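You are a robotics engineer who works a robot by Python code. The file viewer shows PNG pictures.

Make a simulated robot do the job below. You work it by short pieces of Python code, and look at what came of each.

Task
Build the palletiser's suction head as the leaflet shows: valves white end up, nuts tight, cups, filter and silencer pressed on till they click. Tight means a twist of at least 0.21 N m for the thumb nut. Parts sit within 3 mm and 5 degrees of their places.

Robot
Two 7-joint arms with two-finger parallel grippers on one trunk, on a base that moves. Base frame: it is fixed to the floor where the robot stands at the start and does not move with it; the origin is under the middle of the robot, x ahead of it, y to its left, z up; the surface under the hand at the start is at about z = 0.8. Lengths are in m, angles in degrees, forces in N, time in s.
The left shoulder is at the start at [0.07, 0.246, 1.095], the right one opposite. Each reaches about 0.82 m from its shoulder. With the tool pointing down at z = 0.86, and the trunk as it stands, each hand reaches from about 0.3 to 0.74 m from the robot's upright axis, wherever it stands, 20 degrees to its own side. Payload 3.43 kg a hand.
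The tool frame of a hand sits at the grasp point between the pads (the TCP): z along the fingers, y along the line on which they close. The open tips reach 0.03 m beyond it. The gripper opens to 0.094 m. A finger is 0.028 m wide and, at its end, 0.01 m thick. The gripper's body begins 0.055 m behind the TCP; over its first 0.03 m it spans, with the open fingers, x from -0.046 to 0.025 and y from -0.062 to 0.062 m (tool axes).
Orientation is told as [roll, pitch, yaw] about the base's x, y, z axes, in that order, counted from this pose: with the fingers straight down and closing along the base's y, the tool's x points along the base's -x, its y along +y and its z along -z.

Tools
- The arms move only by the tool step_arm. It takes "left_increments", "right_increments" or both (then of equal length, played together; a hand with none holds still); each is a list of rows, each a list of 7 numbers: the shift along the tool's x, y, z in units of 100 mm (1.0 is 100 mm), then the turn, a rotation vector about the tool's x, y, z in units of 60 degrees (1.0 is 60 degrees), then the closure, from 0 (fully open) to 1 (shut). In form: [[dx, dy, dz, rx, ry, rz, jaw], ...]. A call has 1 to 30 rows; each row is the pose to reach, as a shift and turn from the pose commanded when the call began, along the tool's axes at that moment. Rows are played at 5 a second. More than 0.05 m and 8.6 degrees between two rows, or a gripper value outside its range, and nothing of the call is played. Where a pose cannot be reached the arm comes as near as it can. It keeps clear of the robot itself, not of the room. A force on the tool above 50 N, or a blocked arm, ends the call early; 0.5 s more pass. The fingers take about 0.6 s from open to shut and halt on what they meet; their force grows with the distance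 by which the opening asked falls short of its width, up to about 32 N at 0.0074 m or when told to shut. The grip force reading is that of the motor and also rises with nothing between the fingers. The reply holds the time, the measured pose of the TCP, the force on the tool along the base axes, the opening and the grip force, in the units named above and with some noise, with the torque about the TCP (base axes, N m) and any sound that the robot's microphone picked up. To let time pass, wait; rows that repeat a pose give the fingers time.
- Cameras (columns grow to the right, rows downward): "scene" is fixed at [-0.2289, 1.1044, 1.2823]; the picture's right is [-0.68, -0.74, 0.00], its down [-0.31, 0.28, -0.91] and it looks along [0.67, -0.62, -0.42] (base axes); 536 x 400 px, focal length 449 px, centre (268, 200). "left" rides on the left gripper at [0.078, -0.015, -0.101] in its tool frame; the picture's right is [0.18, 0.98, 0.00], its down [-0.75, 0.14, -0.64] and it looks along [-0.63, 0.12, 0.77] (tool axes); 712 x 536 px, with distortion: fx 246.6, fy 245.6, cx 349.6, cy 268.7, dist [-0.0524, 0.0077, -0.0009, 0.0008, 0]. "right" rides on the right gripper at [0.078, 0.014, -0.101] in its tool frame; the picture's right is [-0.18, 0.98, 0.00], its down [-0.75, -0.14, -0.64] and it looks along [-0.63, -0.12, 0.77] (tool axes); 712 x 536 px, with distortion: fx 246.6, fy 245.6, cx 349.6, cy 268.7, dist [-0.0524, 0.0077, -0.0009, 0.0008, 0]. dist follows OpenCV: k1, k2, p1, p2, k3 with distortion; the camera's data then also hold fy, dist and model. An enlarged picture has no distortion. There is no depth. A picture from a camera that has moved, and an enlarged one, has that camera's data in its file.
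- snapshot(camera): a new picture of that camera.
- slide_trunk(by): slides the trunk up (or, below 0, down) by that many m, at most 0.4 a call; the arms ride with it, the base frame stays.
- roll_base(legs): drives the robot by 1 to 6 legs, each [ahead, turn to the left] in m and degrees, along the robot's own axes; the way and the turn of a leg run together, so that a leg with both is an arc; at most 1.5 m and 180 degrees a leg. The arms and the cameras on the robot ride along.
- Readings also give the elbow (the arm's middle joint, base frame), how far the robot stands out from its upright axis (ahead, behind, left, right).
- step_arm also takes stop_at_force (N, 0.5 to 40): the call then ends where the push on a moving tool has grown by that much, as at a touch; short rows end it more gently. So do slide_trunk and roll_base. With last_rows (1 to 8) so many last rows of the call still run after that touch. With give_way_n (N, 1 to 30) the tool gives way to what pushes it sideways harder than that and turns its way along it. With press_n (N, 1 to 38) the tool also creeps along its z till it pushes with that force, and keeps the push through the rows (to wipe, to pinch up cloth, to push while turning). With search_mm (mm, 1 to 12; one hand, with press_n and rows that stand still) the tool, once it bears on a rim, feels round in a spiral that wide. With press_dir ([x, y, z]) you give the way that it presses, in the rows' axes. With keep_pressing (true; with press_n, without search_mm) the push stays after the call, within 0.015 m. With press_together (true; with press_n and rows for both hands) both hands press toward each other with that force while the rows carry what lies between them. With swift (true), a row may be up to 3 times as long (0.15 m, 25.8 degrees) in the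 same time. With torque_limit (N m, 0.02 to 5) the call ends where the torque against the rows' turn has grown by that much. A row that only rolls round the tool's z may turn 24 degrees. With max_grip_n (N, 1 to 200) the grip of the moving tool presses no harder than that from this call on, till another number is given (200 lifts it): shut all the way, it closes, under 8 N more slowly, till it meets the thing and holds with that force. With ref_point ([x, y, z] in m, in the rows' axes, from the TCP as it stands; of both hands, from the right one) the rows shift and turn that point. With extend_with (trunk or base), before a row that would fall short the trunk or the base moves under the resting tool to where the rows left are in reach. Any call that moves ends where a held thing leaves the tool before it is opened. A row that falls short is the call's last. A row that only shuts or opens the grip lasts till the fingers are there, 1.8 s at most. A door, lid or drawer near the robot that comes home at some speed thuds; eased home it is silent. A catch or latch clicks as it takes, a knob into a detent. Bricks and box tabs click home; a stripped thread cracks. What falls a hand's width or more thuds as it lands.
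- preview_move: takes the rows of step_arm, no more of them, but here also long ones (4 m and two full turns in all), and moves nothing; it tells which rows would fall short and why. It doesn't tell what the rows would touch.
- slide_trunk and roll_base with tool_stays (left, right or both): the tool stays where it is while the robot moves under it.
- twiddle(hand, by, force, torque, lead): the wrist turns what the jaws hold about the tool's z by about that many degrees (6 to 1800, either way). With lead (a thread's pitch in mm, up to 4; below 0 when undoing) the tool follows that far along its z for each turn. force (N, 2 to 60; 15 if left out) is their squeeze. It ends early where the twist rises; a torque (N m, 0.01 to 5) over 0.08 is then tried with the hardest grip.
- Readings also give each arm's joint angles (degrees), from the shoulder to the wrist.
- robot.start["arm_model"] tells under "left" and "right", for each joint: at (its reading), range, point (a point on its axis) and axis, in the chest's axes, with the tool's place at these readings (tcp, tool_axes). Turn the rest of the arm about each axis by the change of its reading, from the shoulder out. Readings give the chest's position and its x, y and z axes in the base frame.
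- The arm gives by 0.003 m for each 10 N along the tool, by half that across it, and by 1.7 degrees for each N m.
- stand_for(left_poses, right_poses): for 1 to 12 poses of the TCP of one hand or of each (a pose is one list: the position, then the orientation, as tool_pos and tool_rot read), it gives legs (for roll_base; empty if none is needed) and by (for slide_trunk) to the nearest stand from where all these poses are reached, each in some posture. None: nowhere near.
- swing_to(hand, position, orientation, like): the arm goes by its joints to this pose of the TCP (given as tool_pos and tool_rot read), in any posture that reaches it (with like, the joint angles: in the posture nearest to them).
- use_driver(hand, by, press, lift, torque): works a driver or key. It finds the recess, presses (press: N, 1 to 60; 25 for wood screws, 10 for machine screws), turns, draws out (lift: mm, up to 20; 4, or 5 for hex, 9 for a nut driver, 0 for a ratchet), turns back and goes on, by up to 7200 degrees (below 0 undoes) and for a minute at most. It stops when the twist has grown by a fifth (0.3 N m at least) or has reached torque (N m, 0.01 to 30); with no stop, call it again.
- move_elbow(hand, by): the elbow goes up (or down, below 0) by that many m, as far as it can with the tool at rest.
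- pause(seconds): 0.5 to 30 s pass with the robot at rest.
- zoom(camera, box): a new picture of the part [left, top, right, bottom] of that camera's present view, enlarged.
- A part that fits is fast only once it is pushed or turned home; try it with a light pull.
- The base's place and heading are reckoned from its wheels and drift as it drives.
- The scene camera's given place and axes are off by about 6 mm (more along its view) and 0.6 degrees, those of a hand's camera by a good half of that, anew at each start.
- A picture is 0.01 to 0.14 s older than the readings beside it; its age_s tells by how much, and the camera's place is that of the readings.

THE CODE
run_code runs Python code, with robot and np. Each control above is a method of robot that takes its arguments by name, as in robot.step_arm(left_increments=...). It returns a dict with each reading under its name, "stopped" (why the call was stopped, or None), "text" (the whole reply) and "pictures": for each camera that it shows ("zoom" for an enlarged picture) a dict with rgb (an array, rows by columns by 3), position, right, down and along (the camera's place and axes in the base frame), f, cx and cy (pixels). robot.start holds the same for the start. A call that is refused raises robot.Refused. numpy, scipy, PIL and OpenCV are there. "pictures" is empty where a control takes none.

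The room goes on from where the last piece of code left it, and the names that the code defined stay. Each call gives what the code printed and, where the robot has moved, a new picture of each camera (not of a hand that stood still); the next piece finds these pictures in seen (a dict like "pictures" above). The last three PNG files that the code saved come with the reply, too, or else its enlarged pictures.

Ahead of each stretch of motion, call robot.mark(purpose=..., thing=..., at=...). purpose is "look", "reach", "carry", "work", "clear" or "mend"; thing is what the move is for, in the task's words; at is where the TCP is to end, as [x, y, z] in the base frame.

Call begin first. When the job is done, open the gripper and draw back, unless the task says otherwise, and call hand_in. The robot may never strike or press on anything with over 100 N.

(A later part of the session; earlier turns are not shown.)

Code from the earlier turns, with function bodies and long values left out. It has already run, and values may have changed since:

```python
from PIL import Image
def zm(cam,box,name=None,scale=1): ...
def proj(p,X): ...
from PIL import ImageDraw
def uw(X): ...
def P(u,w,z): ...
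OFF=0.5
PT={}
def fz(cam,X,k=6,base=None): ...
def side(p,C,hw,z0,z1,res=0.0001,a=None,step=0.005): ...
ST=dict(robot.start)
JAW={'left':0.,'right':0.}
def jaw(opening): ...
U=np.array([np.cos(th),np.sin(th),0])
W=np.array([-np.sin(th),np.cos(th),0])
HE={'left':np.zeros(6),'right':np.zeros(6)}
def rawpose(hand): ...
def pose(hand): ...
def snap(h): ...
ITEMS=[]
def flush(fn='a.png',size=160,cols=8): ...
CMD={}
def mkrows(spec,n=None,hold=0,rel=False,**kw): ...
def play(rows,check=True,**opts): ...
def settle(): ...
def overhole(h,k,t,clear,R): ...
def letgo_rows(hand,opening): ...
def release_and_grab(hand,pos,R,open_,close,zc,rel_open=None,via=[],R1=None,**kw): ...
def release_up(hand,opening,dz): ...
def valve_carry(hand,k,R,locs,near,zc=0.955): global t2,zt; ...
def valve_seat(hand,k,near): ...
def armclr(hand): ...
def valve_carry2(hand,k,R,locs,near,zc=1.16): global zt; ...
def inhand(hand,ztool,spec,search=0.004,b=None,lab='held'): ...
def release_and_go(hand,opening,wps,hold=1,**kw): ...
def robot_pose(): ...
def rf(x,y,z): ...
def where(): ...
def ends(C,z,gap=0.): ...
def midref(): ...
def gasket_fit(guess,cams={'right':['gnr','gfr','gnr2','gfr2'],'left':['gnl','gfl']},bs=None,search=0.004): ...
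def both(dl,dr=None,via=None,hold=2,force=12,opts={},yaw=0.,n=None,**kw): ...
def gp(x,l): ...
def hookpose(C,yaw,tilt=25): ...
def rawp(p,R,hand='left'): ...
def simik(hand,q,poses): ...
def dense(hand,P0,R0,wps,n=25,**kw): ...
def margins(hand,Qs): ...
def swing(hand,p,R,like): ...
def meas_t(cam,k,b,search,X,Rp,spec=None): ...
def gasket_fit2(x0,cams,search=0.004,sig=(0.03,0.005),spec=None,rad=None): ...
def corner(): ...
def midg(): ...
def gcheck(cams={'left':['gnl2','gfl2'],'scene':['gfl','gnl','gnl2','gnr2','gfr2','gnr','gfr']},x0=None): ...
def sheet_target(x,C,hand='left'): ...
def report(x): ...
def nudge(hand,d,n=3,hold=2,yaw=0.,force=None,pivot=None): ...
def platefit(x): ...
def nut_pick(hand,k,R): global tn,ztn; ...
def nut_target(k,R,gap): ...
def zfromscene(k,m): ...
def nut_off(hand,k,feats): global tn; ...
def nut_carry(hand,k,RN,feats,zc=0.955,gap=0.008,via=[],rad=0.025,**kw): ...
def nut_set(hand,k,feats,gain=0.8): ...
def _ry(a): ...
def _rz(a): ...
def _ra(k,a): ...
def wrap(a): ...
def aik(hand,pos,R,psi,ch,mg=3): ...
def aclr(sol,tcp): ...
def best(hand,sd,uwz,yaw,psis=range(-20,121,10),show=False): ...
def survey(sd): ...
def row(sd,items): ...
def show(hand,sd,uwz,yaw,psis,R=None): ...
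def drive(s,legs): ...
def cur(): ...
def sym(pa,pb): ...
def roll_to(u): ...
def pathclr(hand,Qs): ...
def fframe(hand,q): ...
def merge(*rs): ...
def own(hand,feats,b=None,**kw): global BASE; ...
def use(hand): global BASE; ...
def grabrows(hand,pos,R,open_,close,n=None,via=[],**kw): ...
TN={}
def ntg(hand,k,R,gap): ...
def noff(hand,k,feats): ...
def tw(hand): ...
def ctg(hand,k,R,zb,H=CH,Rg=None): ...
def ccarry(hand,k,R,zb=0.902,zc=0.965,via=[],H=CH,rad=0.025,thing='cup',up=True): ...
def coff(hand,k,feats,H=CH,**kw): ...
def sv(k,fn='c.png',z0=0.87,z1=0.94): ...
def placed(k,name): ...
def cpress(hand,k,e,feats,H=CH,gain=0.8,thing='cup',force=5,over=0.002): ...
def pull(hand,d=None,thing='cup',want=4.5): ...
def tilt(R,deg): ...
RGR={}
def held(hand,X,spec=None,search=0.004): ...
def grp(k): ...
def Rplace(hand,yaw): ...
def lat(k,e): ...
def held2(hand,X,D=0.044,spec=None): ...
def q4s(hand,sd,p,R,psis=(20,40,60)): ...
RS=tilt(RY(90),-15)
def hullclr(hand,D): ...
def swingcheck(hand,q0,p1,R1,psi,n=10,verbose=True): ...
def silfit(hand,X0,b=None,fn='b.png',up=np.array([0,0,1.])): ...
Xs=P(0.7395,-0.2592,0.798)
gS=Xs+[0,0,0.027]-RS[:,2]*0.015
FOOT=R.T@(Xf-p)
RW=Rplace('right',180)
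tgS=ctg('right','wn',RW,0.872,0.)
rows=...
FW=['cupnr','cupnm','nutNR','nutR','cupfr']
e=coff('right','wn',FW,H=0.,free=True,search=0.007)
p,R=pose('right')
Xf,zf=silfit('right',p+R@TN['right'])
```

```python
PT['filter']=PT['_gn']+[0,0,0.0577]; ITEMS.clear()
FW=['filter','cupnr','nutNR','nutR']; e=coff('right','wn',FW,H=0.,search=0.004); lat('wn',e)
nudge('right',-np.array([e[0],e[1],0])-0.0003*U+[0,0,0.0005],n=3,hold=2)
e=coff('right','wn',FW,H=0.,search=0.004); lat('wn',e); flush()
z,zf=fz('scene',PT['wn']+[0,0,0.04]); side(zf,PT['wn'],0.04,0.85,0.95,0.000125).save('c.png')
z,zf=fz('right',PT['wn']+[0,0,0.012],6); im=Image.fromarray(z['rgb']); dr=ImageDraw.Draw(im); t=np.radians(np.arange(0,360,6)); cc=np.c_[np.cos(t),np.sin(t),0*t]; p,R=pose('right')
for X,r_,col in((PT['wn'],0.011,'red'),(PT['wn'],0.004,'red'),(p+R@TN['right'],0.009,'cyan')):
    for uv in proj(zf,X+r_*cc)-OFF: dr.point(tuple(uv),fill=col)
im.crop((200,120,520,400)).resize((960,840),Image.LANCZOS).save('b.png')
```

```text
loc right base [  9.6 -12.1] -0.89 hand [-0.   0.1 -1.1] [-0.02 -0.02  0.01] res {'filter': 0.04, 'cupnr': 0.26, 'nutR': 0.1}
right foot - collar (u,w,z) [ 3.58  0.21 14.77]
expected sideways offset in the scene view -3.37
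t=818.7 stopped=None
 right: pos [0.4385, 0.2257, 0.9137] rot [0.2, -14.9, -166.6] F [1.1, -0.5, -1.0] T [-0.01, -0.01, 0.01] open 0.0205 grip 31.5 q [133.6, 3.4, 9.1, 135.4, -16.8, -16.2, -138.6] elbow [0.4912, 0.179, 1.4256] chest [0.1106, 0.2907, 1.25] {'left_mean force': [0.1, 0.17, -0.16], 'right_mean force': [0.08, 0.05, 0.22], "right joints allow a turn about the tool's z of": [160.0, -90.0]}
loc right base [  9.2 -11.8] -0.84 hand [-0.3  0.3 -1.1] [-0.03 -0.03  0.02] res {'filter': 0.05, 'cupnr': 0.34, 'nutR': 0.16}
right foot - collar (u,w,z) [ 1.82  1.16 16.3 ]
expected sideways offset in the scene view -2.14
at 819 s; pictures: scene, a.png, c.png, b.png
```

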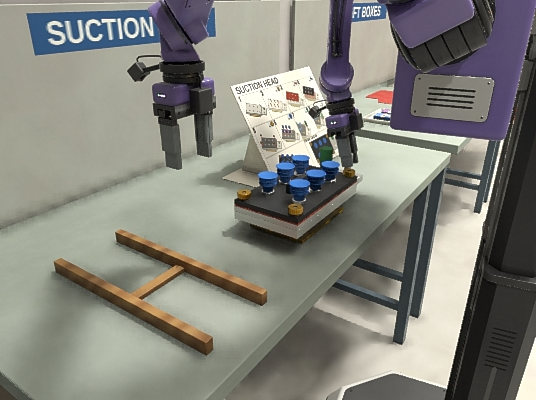

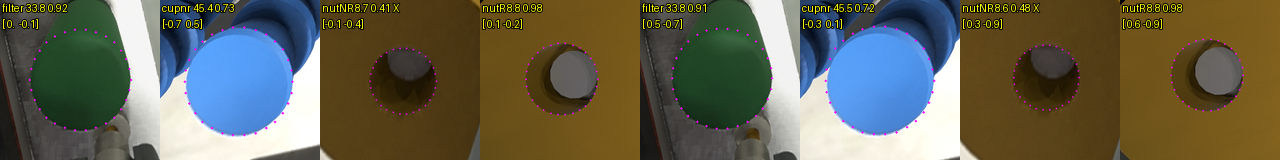

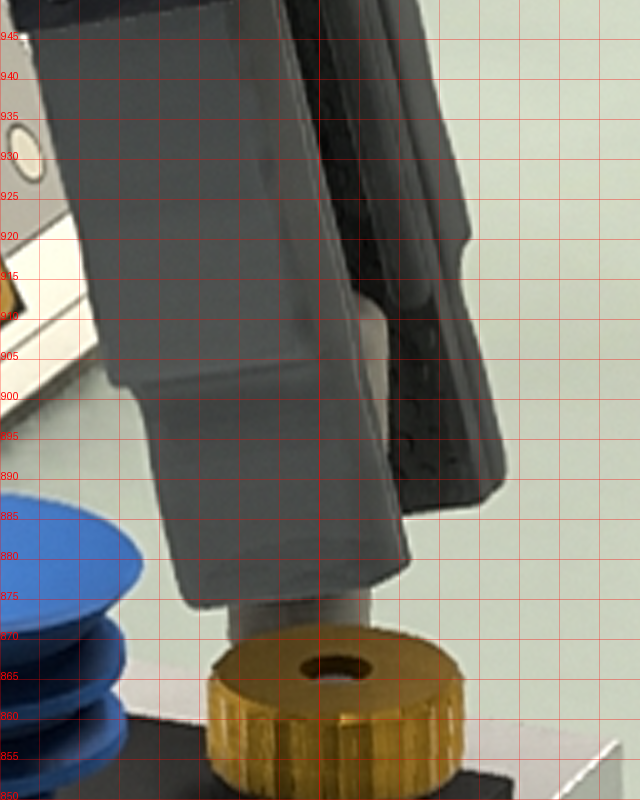

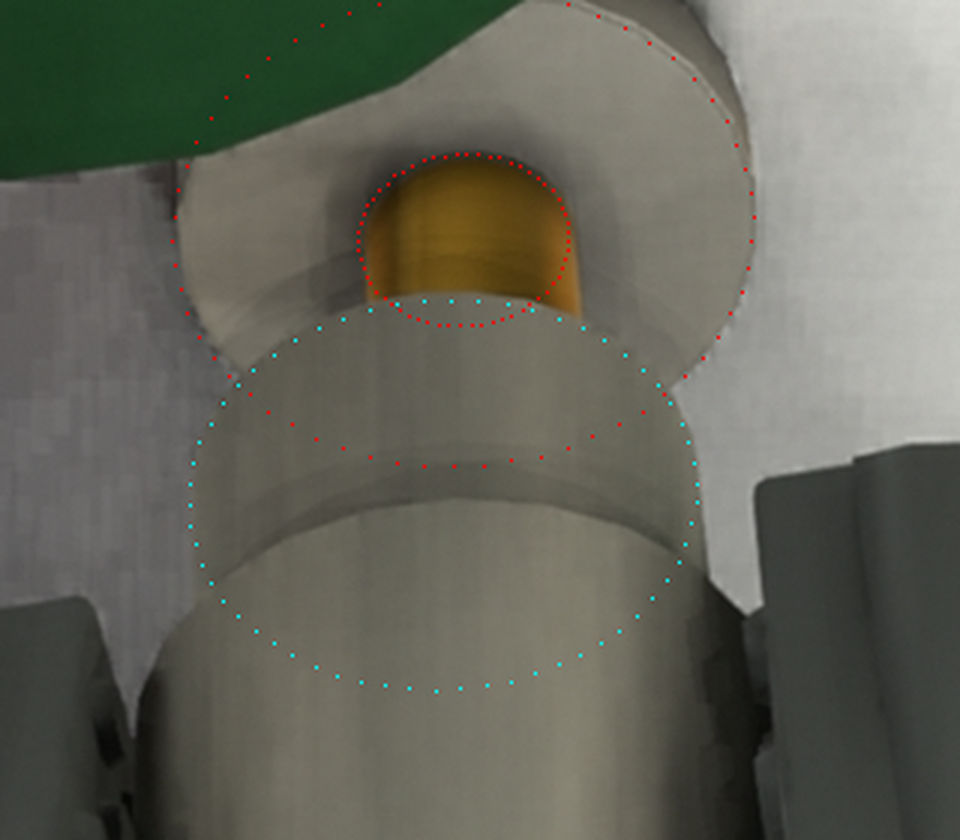

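```python
print('cmd - measured',uw(CMD['right'][0]-rawpose('right')[0])*1000 if 'right' in CMD else None)
settle(); print(uw(CMD['right'][0]-rawpose('right')[0])*1000 if 'right' in CMD else None)
```

```text
cmd - measured [ 0.118  -1.0474 -0.1305]
[ 0.0205 -1.0253 -0.0305]
at 819 s; pictures: scene
```

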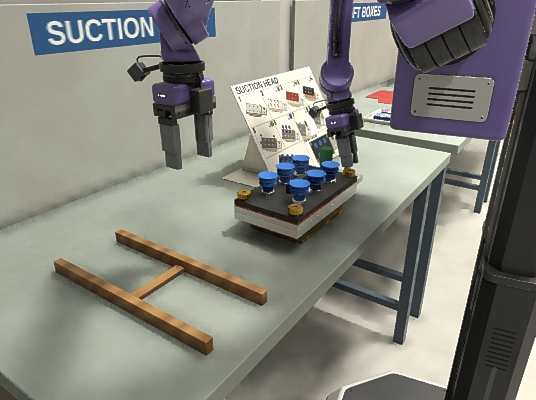

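```python
def wcheck():
    ITEMS.clear(); e=coff('right','wn',['filter','cupnr','nutR'],H=0.,search=0.004); lat('wn',e)
    z,zf=fz('scene',PT['wn']+[0,0,0.04]); side(zf,PT['wn'],0.04,0.85,0.95,0.000125).save('c.png')
    z,zf=fz('right',PT['wn']+[0,0,0.012],6); im=Image.fromarray(z['rgb']); dr=ImageDraw.Draw(im); p,R=pose('right')
    for X,r_,col in((PT['wn'],0.011,'red'),(PT['wn'],0.004,'red'),(p+R@TN['right'],0.009,'cyan')):
        for uv in proj(zf,X+r_*cc)-OFF: dr.point(tuple(uv),fill=col)
    im.crop((200,120,520,400)).resize((960,840),Image.LANCZOS).save('b.png'); return e
TN['right']=TN['right']+pose('right')[1].T@(0.0004*U)
nudge('right',-0.0022*U-0.0005*W+[0,0,-0.001],n=2,hold=2)
e=wcheck(); print('cmd - measured',uw(CMD['right'][0]-rawpose('right')[0])*1000)
```

```text
t=820.1 stopped=None
 right: pos [0.4347, 0.2237, 0.913] rot [0.2, -14.9, -166.6] F [0.0, 0.4, -0.1] T [-0.02, 0.01, -0.04] open 0.0205 grip 32.0 q [133.4, 3.1, 9.0, 135.9, -17.1, -15.4, -138.6] elbow [0.4943, 0.1828, 1.4273] chest [0.1106, 0.2907, 1.25] {'left_mean force': [-0.14, -0.32, -0.01], 'right_mean force': [-0.12, -0.15, -0.42], "right joints allow a turn about the tool's z of": [160.0, -90.0]}
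loc right base [  9.5 -11.3] -0.75 hand [ 0.2  0.4 -1.7] [-0.03 -0.03  0.01] res {'filter': 0.06, 'cupnr': 0.35, 'nutR': 0.13}
right foot - collar (u,w,z) [-0.84  0.47 15.04]
expected sideways offset in the scene view 0.58
cmd - measured [ 2.0717 -0.4686 -0.4263]
at 820 s; pictures: scene, c.png, b.png
```

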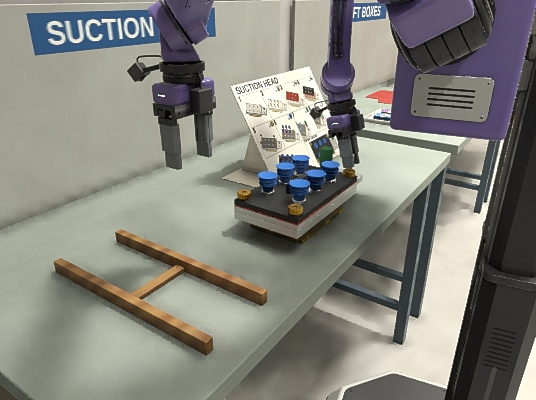

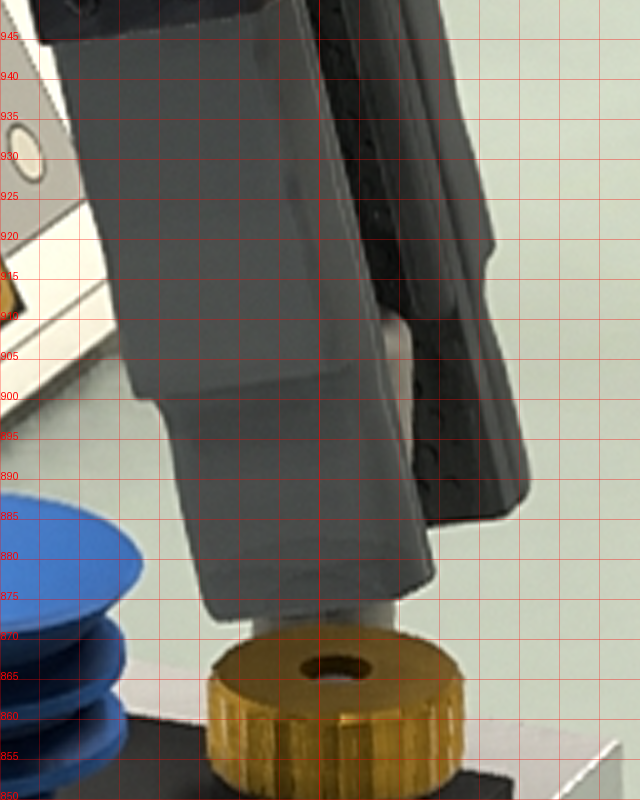

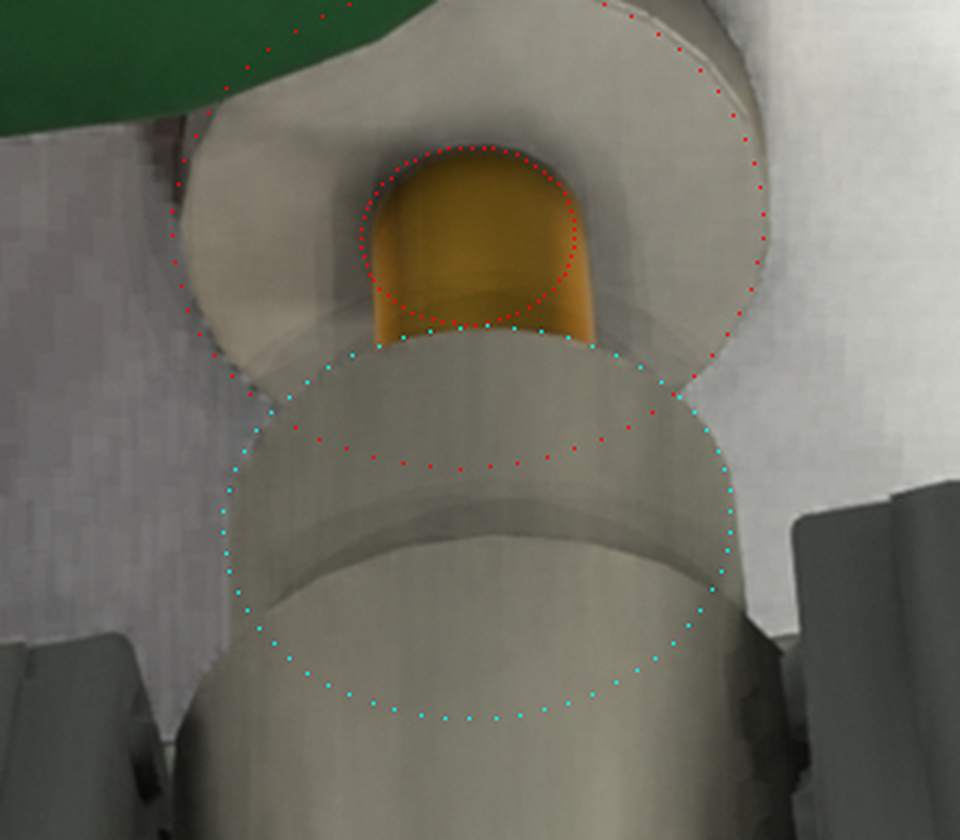

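```python
def pull(hand,d=None,thing='cup',want=6.0):
    if d is None:
        f=ST[hand+'_ft_force'][2]; d=float(np.clip((f+want)/3.0,1.5,7))/1000
    p,R=pose(hand); robot.mark(purpose='work',thing=thing,at=[float(x) for x in p+[0,0,d]])
    v=R.T@np.array([0,0,d])/0.1; rows=[[*map(float,v*s),0.,0.,0.,float(JAW[hand])] for s in(0.5,1,1,1,1)]
    r=play({hand+'_increments':rows}); print('asked',round(d*1000,1),'rose',round((pose(hand)[0][2]-p[2])*1000,2),'mm; mean force',r.get(hand+'_mean force')); return r
ok,e=cpress('right','wn',e,['filter','cupnr','nutR'],H=0.,force=16,gain=0.5,thing='silencer'); e=wcheck()
```

```text
t=822.0 stopped=None
 right: pos [0.4377, 0.2227, 0.8981] rot [0.1, -15.0, -166.5] F [1.3, -2.1, 7.0] T [0.04, 0.13, -0.01] open 0.0205 grip 31.3 q [129.8, 2.8, 8.5, 133.9, -18.2, -13.7, -139.0] elbow [0.5016, 0.1872, 1.4113] chest [0.1108, 0.29, 1.2501] {"right joints allow a turn about the tool's z of": [170.0, -90.0], 'heard': 'snap'}
 off [ 2.5 -0.9  2.1]
loc right base [  8.6 -10.7] -0.84 hand [-0.6  0.4 -1.7] [-0.04 -0.05  0.  ] res {'filter': 0.11, 'cupnr': 0.69, 'nutR': 0.27}
right foot - collar (u,w,z) [ 0.01 -0.13  0.16]
t=823.1 stopped=None
 right: pos [0.4377, 0.2226, 0.8981] rot [0.1, -15.1, -166.5] F [0.1, -0.3, -5.9] T [0.01, 0.15, -0.04] open 0.0205 grip 32.1 q [130.0, 2.8, 8.6, 134.1, -18.2, -13.6, -138.9] elbow [0.4979, 0.1902, 1.4137] chest [0.1127, 0.2888, 1.2491] {'left_mean force': [-0.05, -0.46, 0.1], 'right_mean force': [-0.28, -0.24, -5.85], "right joints allow a turn about the tool's z of": [170.0, -90.0]}
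asked 4.3 rose 0.0 mm; mean force [-0.28, -0.24, -5.85]
loc right base [  8.4 -10.4] -0.88 hand [-0.2  0.2 -1.7] [-0.04 -0.05 -0.  ] res {'filter': 0.13, 'cupnr': 0.67, 'nutR': 0.26}
right foot - collar (u,w,z) [-0.06 -0.14  0.16]
expected sideways offset in the scene view 0.12
at 823 s; pictures: scene, right, c.png, b.png
```

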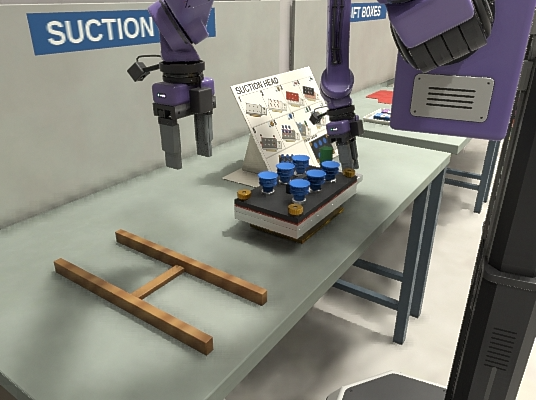

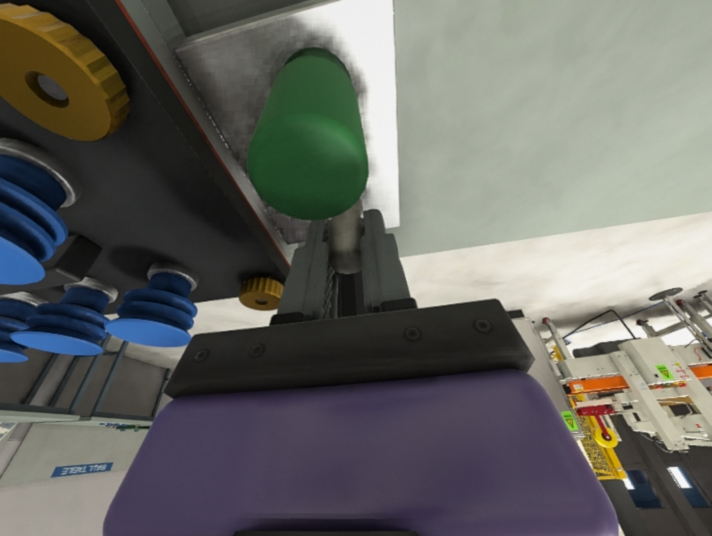

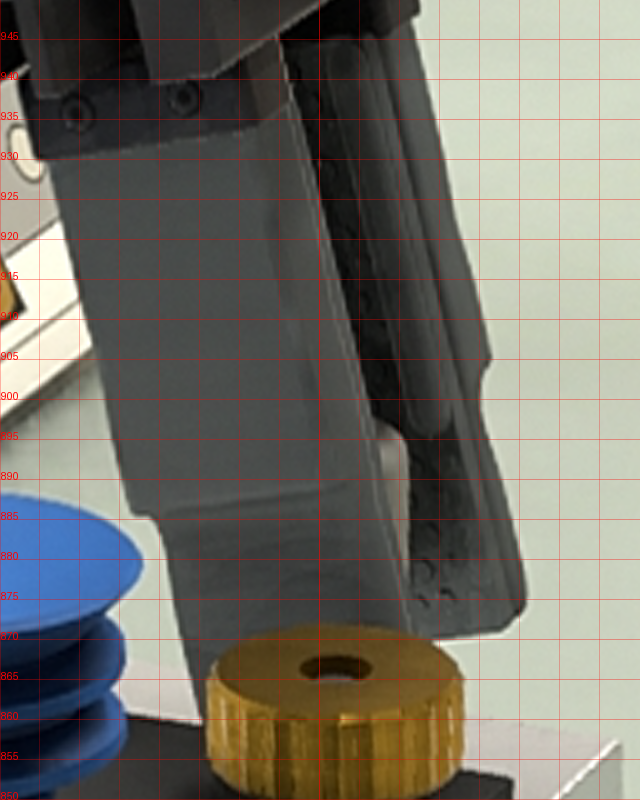

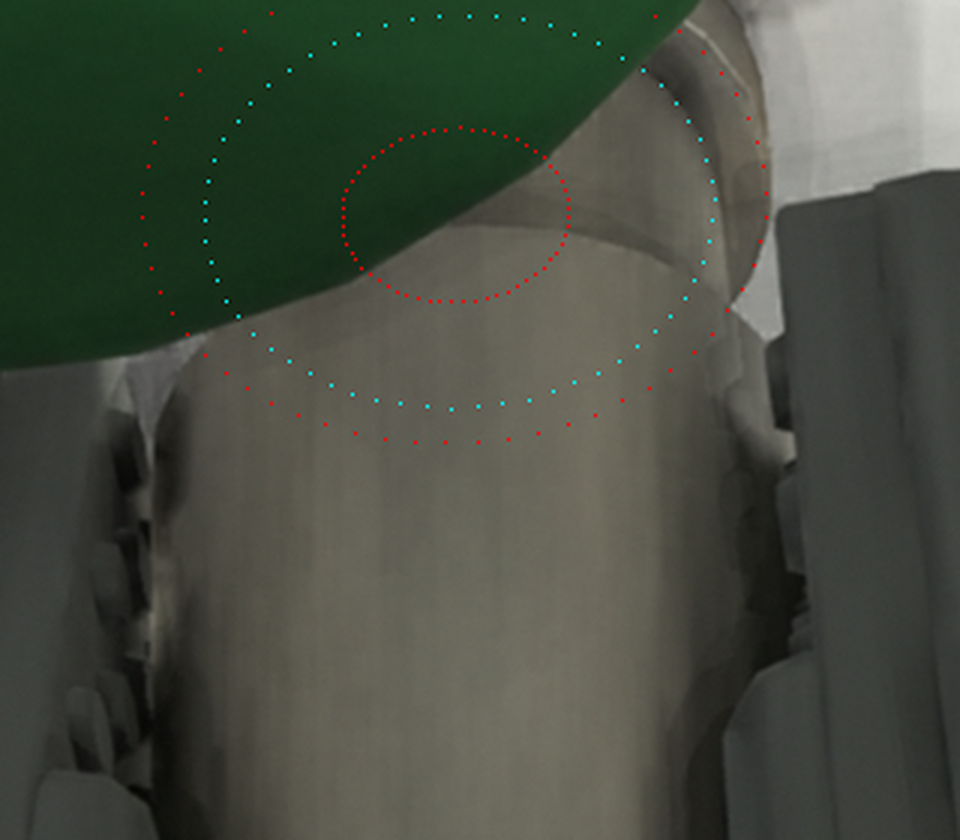

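```python
use('right'); p,R=pose('right'); end=P(0.56,-0.07,1.02)
wps=[(p-R[:,2]*0.065+[0,0,0.005],R,jaw(0.038)),(end,Rplace('right',110),jaw(0.07))]
D=dense('right',p,R,[w[:2] for w in wps],rad=0.02,n=30); Qs=simik('right',ST['right_joint angles'],D); margins('right',Qs); hullclr('right',D); pathclr('right',Qs)
robot.mark(purpose='clear',thing='silencer',at=[float(x) for x in end])
r=release_and_go('right',0.038,wps,hold=2,rad=0.02)
zm('scene',[225,135,375,248],'a.png',2)
```

```text
end [ 167.   25.  -33.  131.    7.  -41. -123.] psi 12 margins [  3.  26. 114.   5. 146. 123.  33.] min|q6| 14.0
  gripper clearance to leaflet: min 0.113 end 0.12
  arm-axis clearance to leaflet: min 0.234 end 0.255
t=827.8 stopped=None
 right: pos [0.5553, 0.0696, 1.0229] rot [-0.2, -14.9, 123.7] F [-0.1, 0.1, 0.4] T [0.05, 0.01, -0.03] open 0.07 grip 0.0 q [167.4, 25.1, -33.6, 131.1, 5.8, -40.6, -122.3] elbow [0.4065, 0.0041, 1.4937] chest [0.1123, 0.2886, 1.2487] {'left_mean force': [0.03, 0.03, 0.1], 'right_mean force': [0.16, -0.04, 0.25], "right joints allow a turn about the tool's z of": [340.0, -50.0]}
at 828 s; pictures: scene, right, a.png
```

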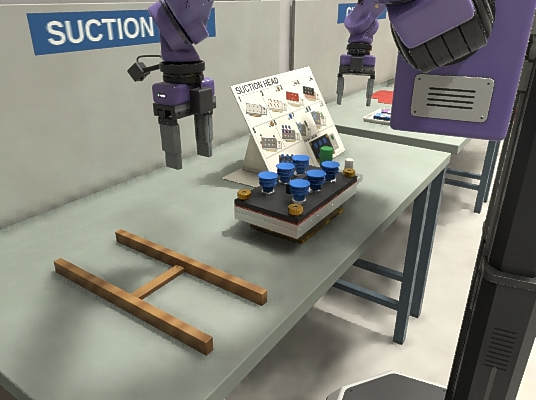

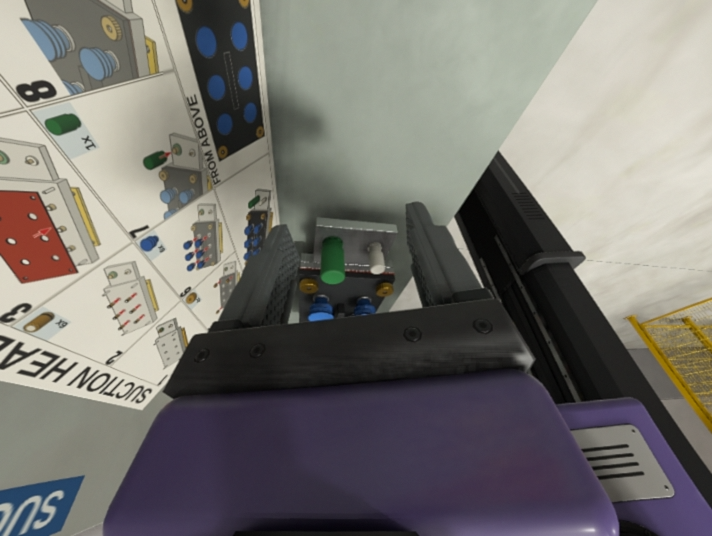

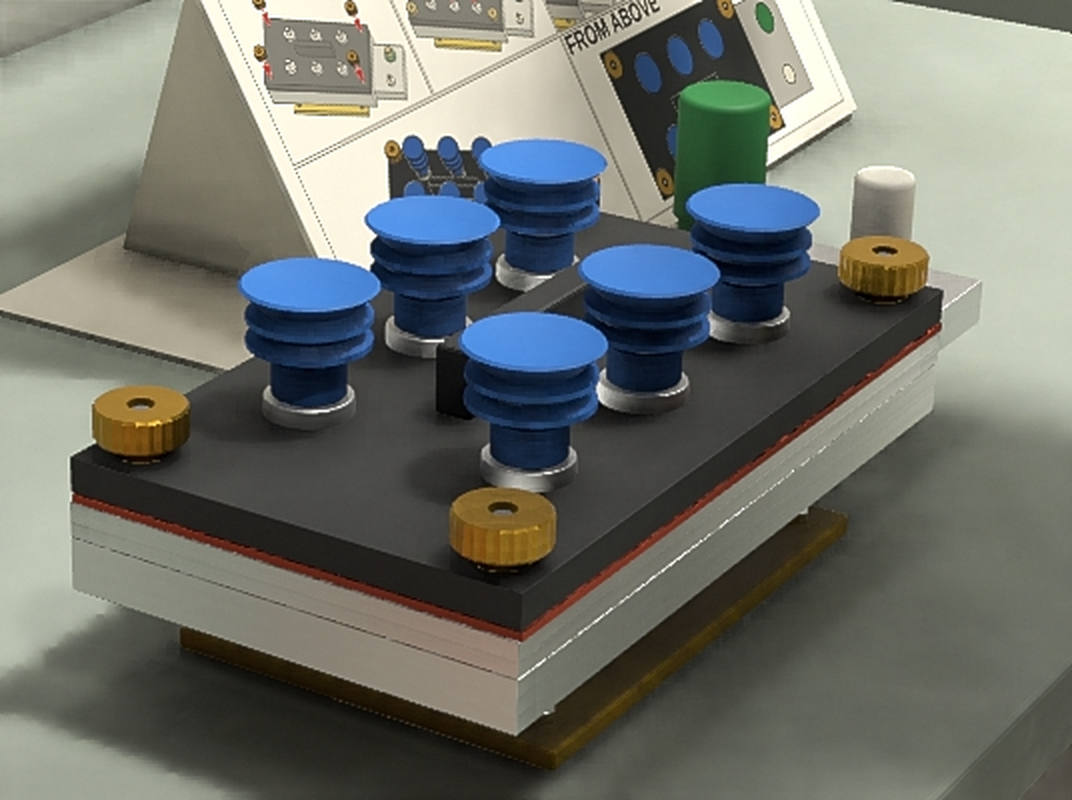

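```python
ITEMS.clear(); HE['right'][:]=0
b=snap('right'); own('right',['nutR','nutNR','filter'],b=b,search=0.008,free=True)
z,zf=fz('right',P(0.51,0.11,0.875),6,base=b); Image.fromarray(z['rgb']).resize((1068,804),Image.LANCZOS).save('b.png')
bl=snap('left'); HE['left'][:]=0; own('left',['nutL','nutNL','cupfl','cupnl','cupfm','cupnm','cupfr','cupnr'],b=bl,search=0.008,free=True)
z,zf=fz('left',P(0.51,0.28,0.89),2.6,base=bl); Image.fromarray(z['rgb']).resize((1068,804),Image.LANCZOS).save('c.png')
X=PT['wn']+[0,0,0.04]; z,zf=fz('scene',X); a_=side(zf,PT['wn'],0.03,0.86,0.925,0.0001); z,zf=fz('scene',PT['filter']); b_=side(zf,PT['_gn'],0.03,0.86,0.925,0.0001)
Image.fromarray(np.hstack([np.array(b_),np.array(a_)])).save('a.png')
print(ST['left_opening'],ST['right_opening'],uw(pose('left')[0]),uw(pose('right')[0]))
```

```text
loc right base [  7.6 -19. ] -0.45 hand [-0.  -0.   0.2] [ 0.03 -0.    0.  ] res {'nutR': 0.43, 'filter': 0.32}
loc left base [  7.5 -11. ] -0.96 hand [-0.  -0.  -1.1] [ 0.08  0.01 -0.  ] res {'nutL': 0.19, 'nutNL': 0.07, 'cupfl': 0.14, 'cupnl': 0.18, 'cupfm': 0.05, 'cupnm': 0.11, 'cupfr': 0.2, 'cupnr': 0.14}
0.0637 0.07 [0.5511 0.6012 1.0514] [ 0.5559 -0.0683  1.0231]
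at 828 s; pictures: b.png, c.png, a.png
```

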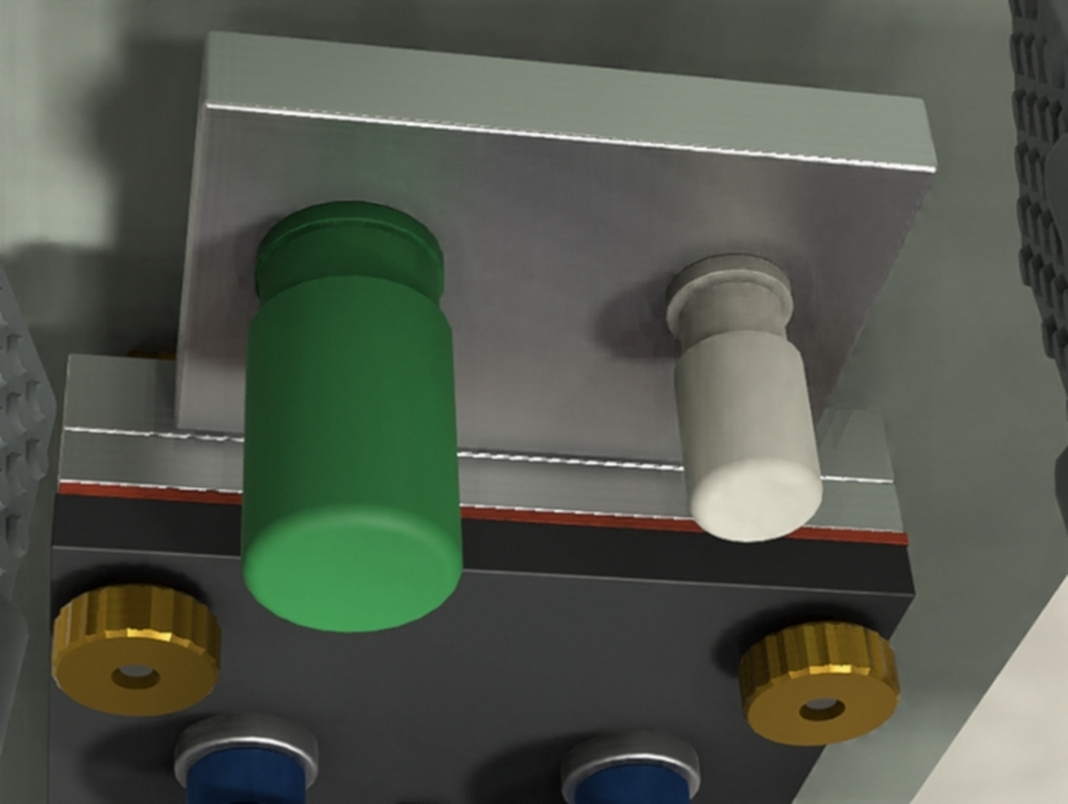

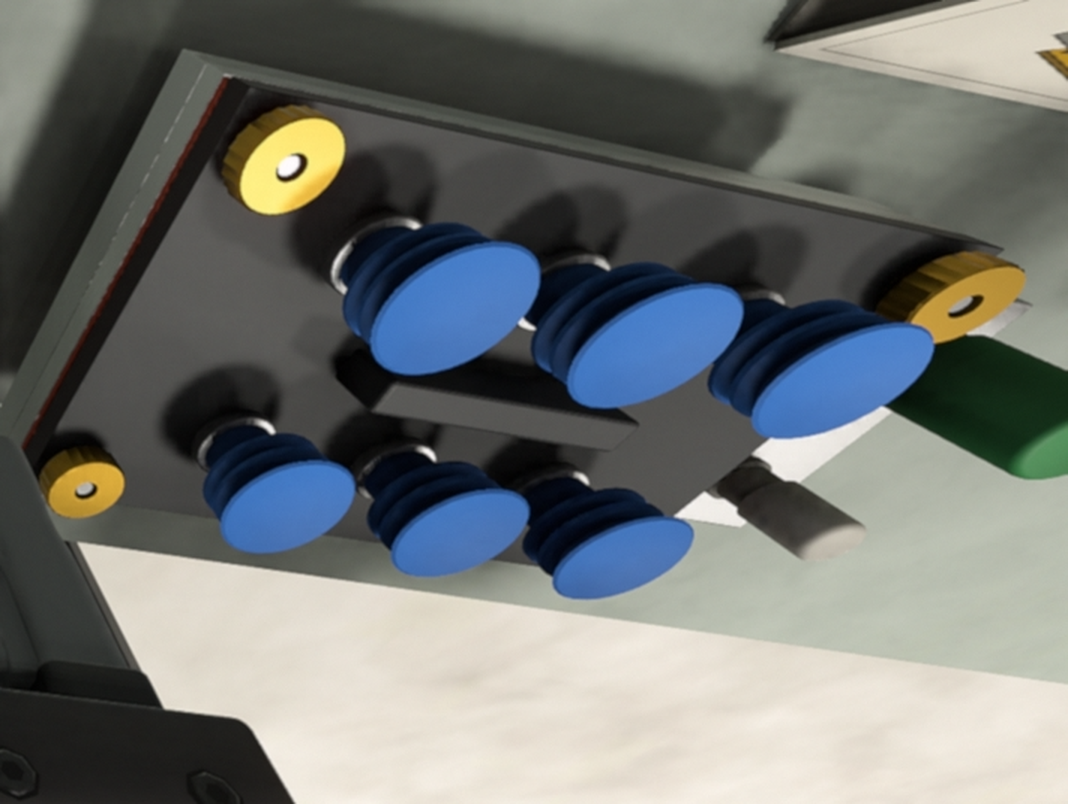

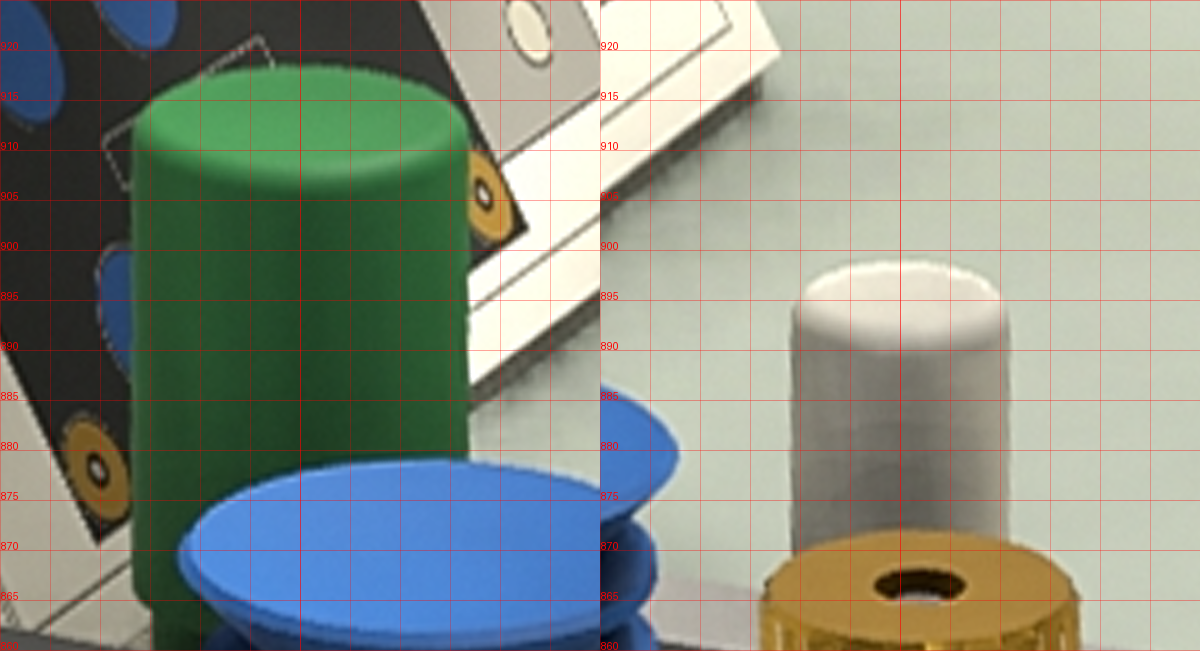

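Request:
hand_in()

```text
Handed in.
```

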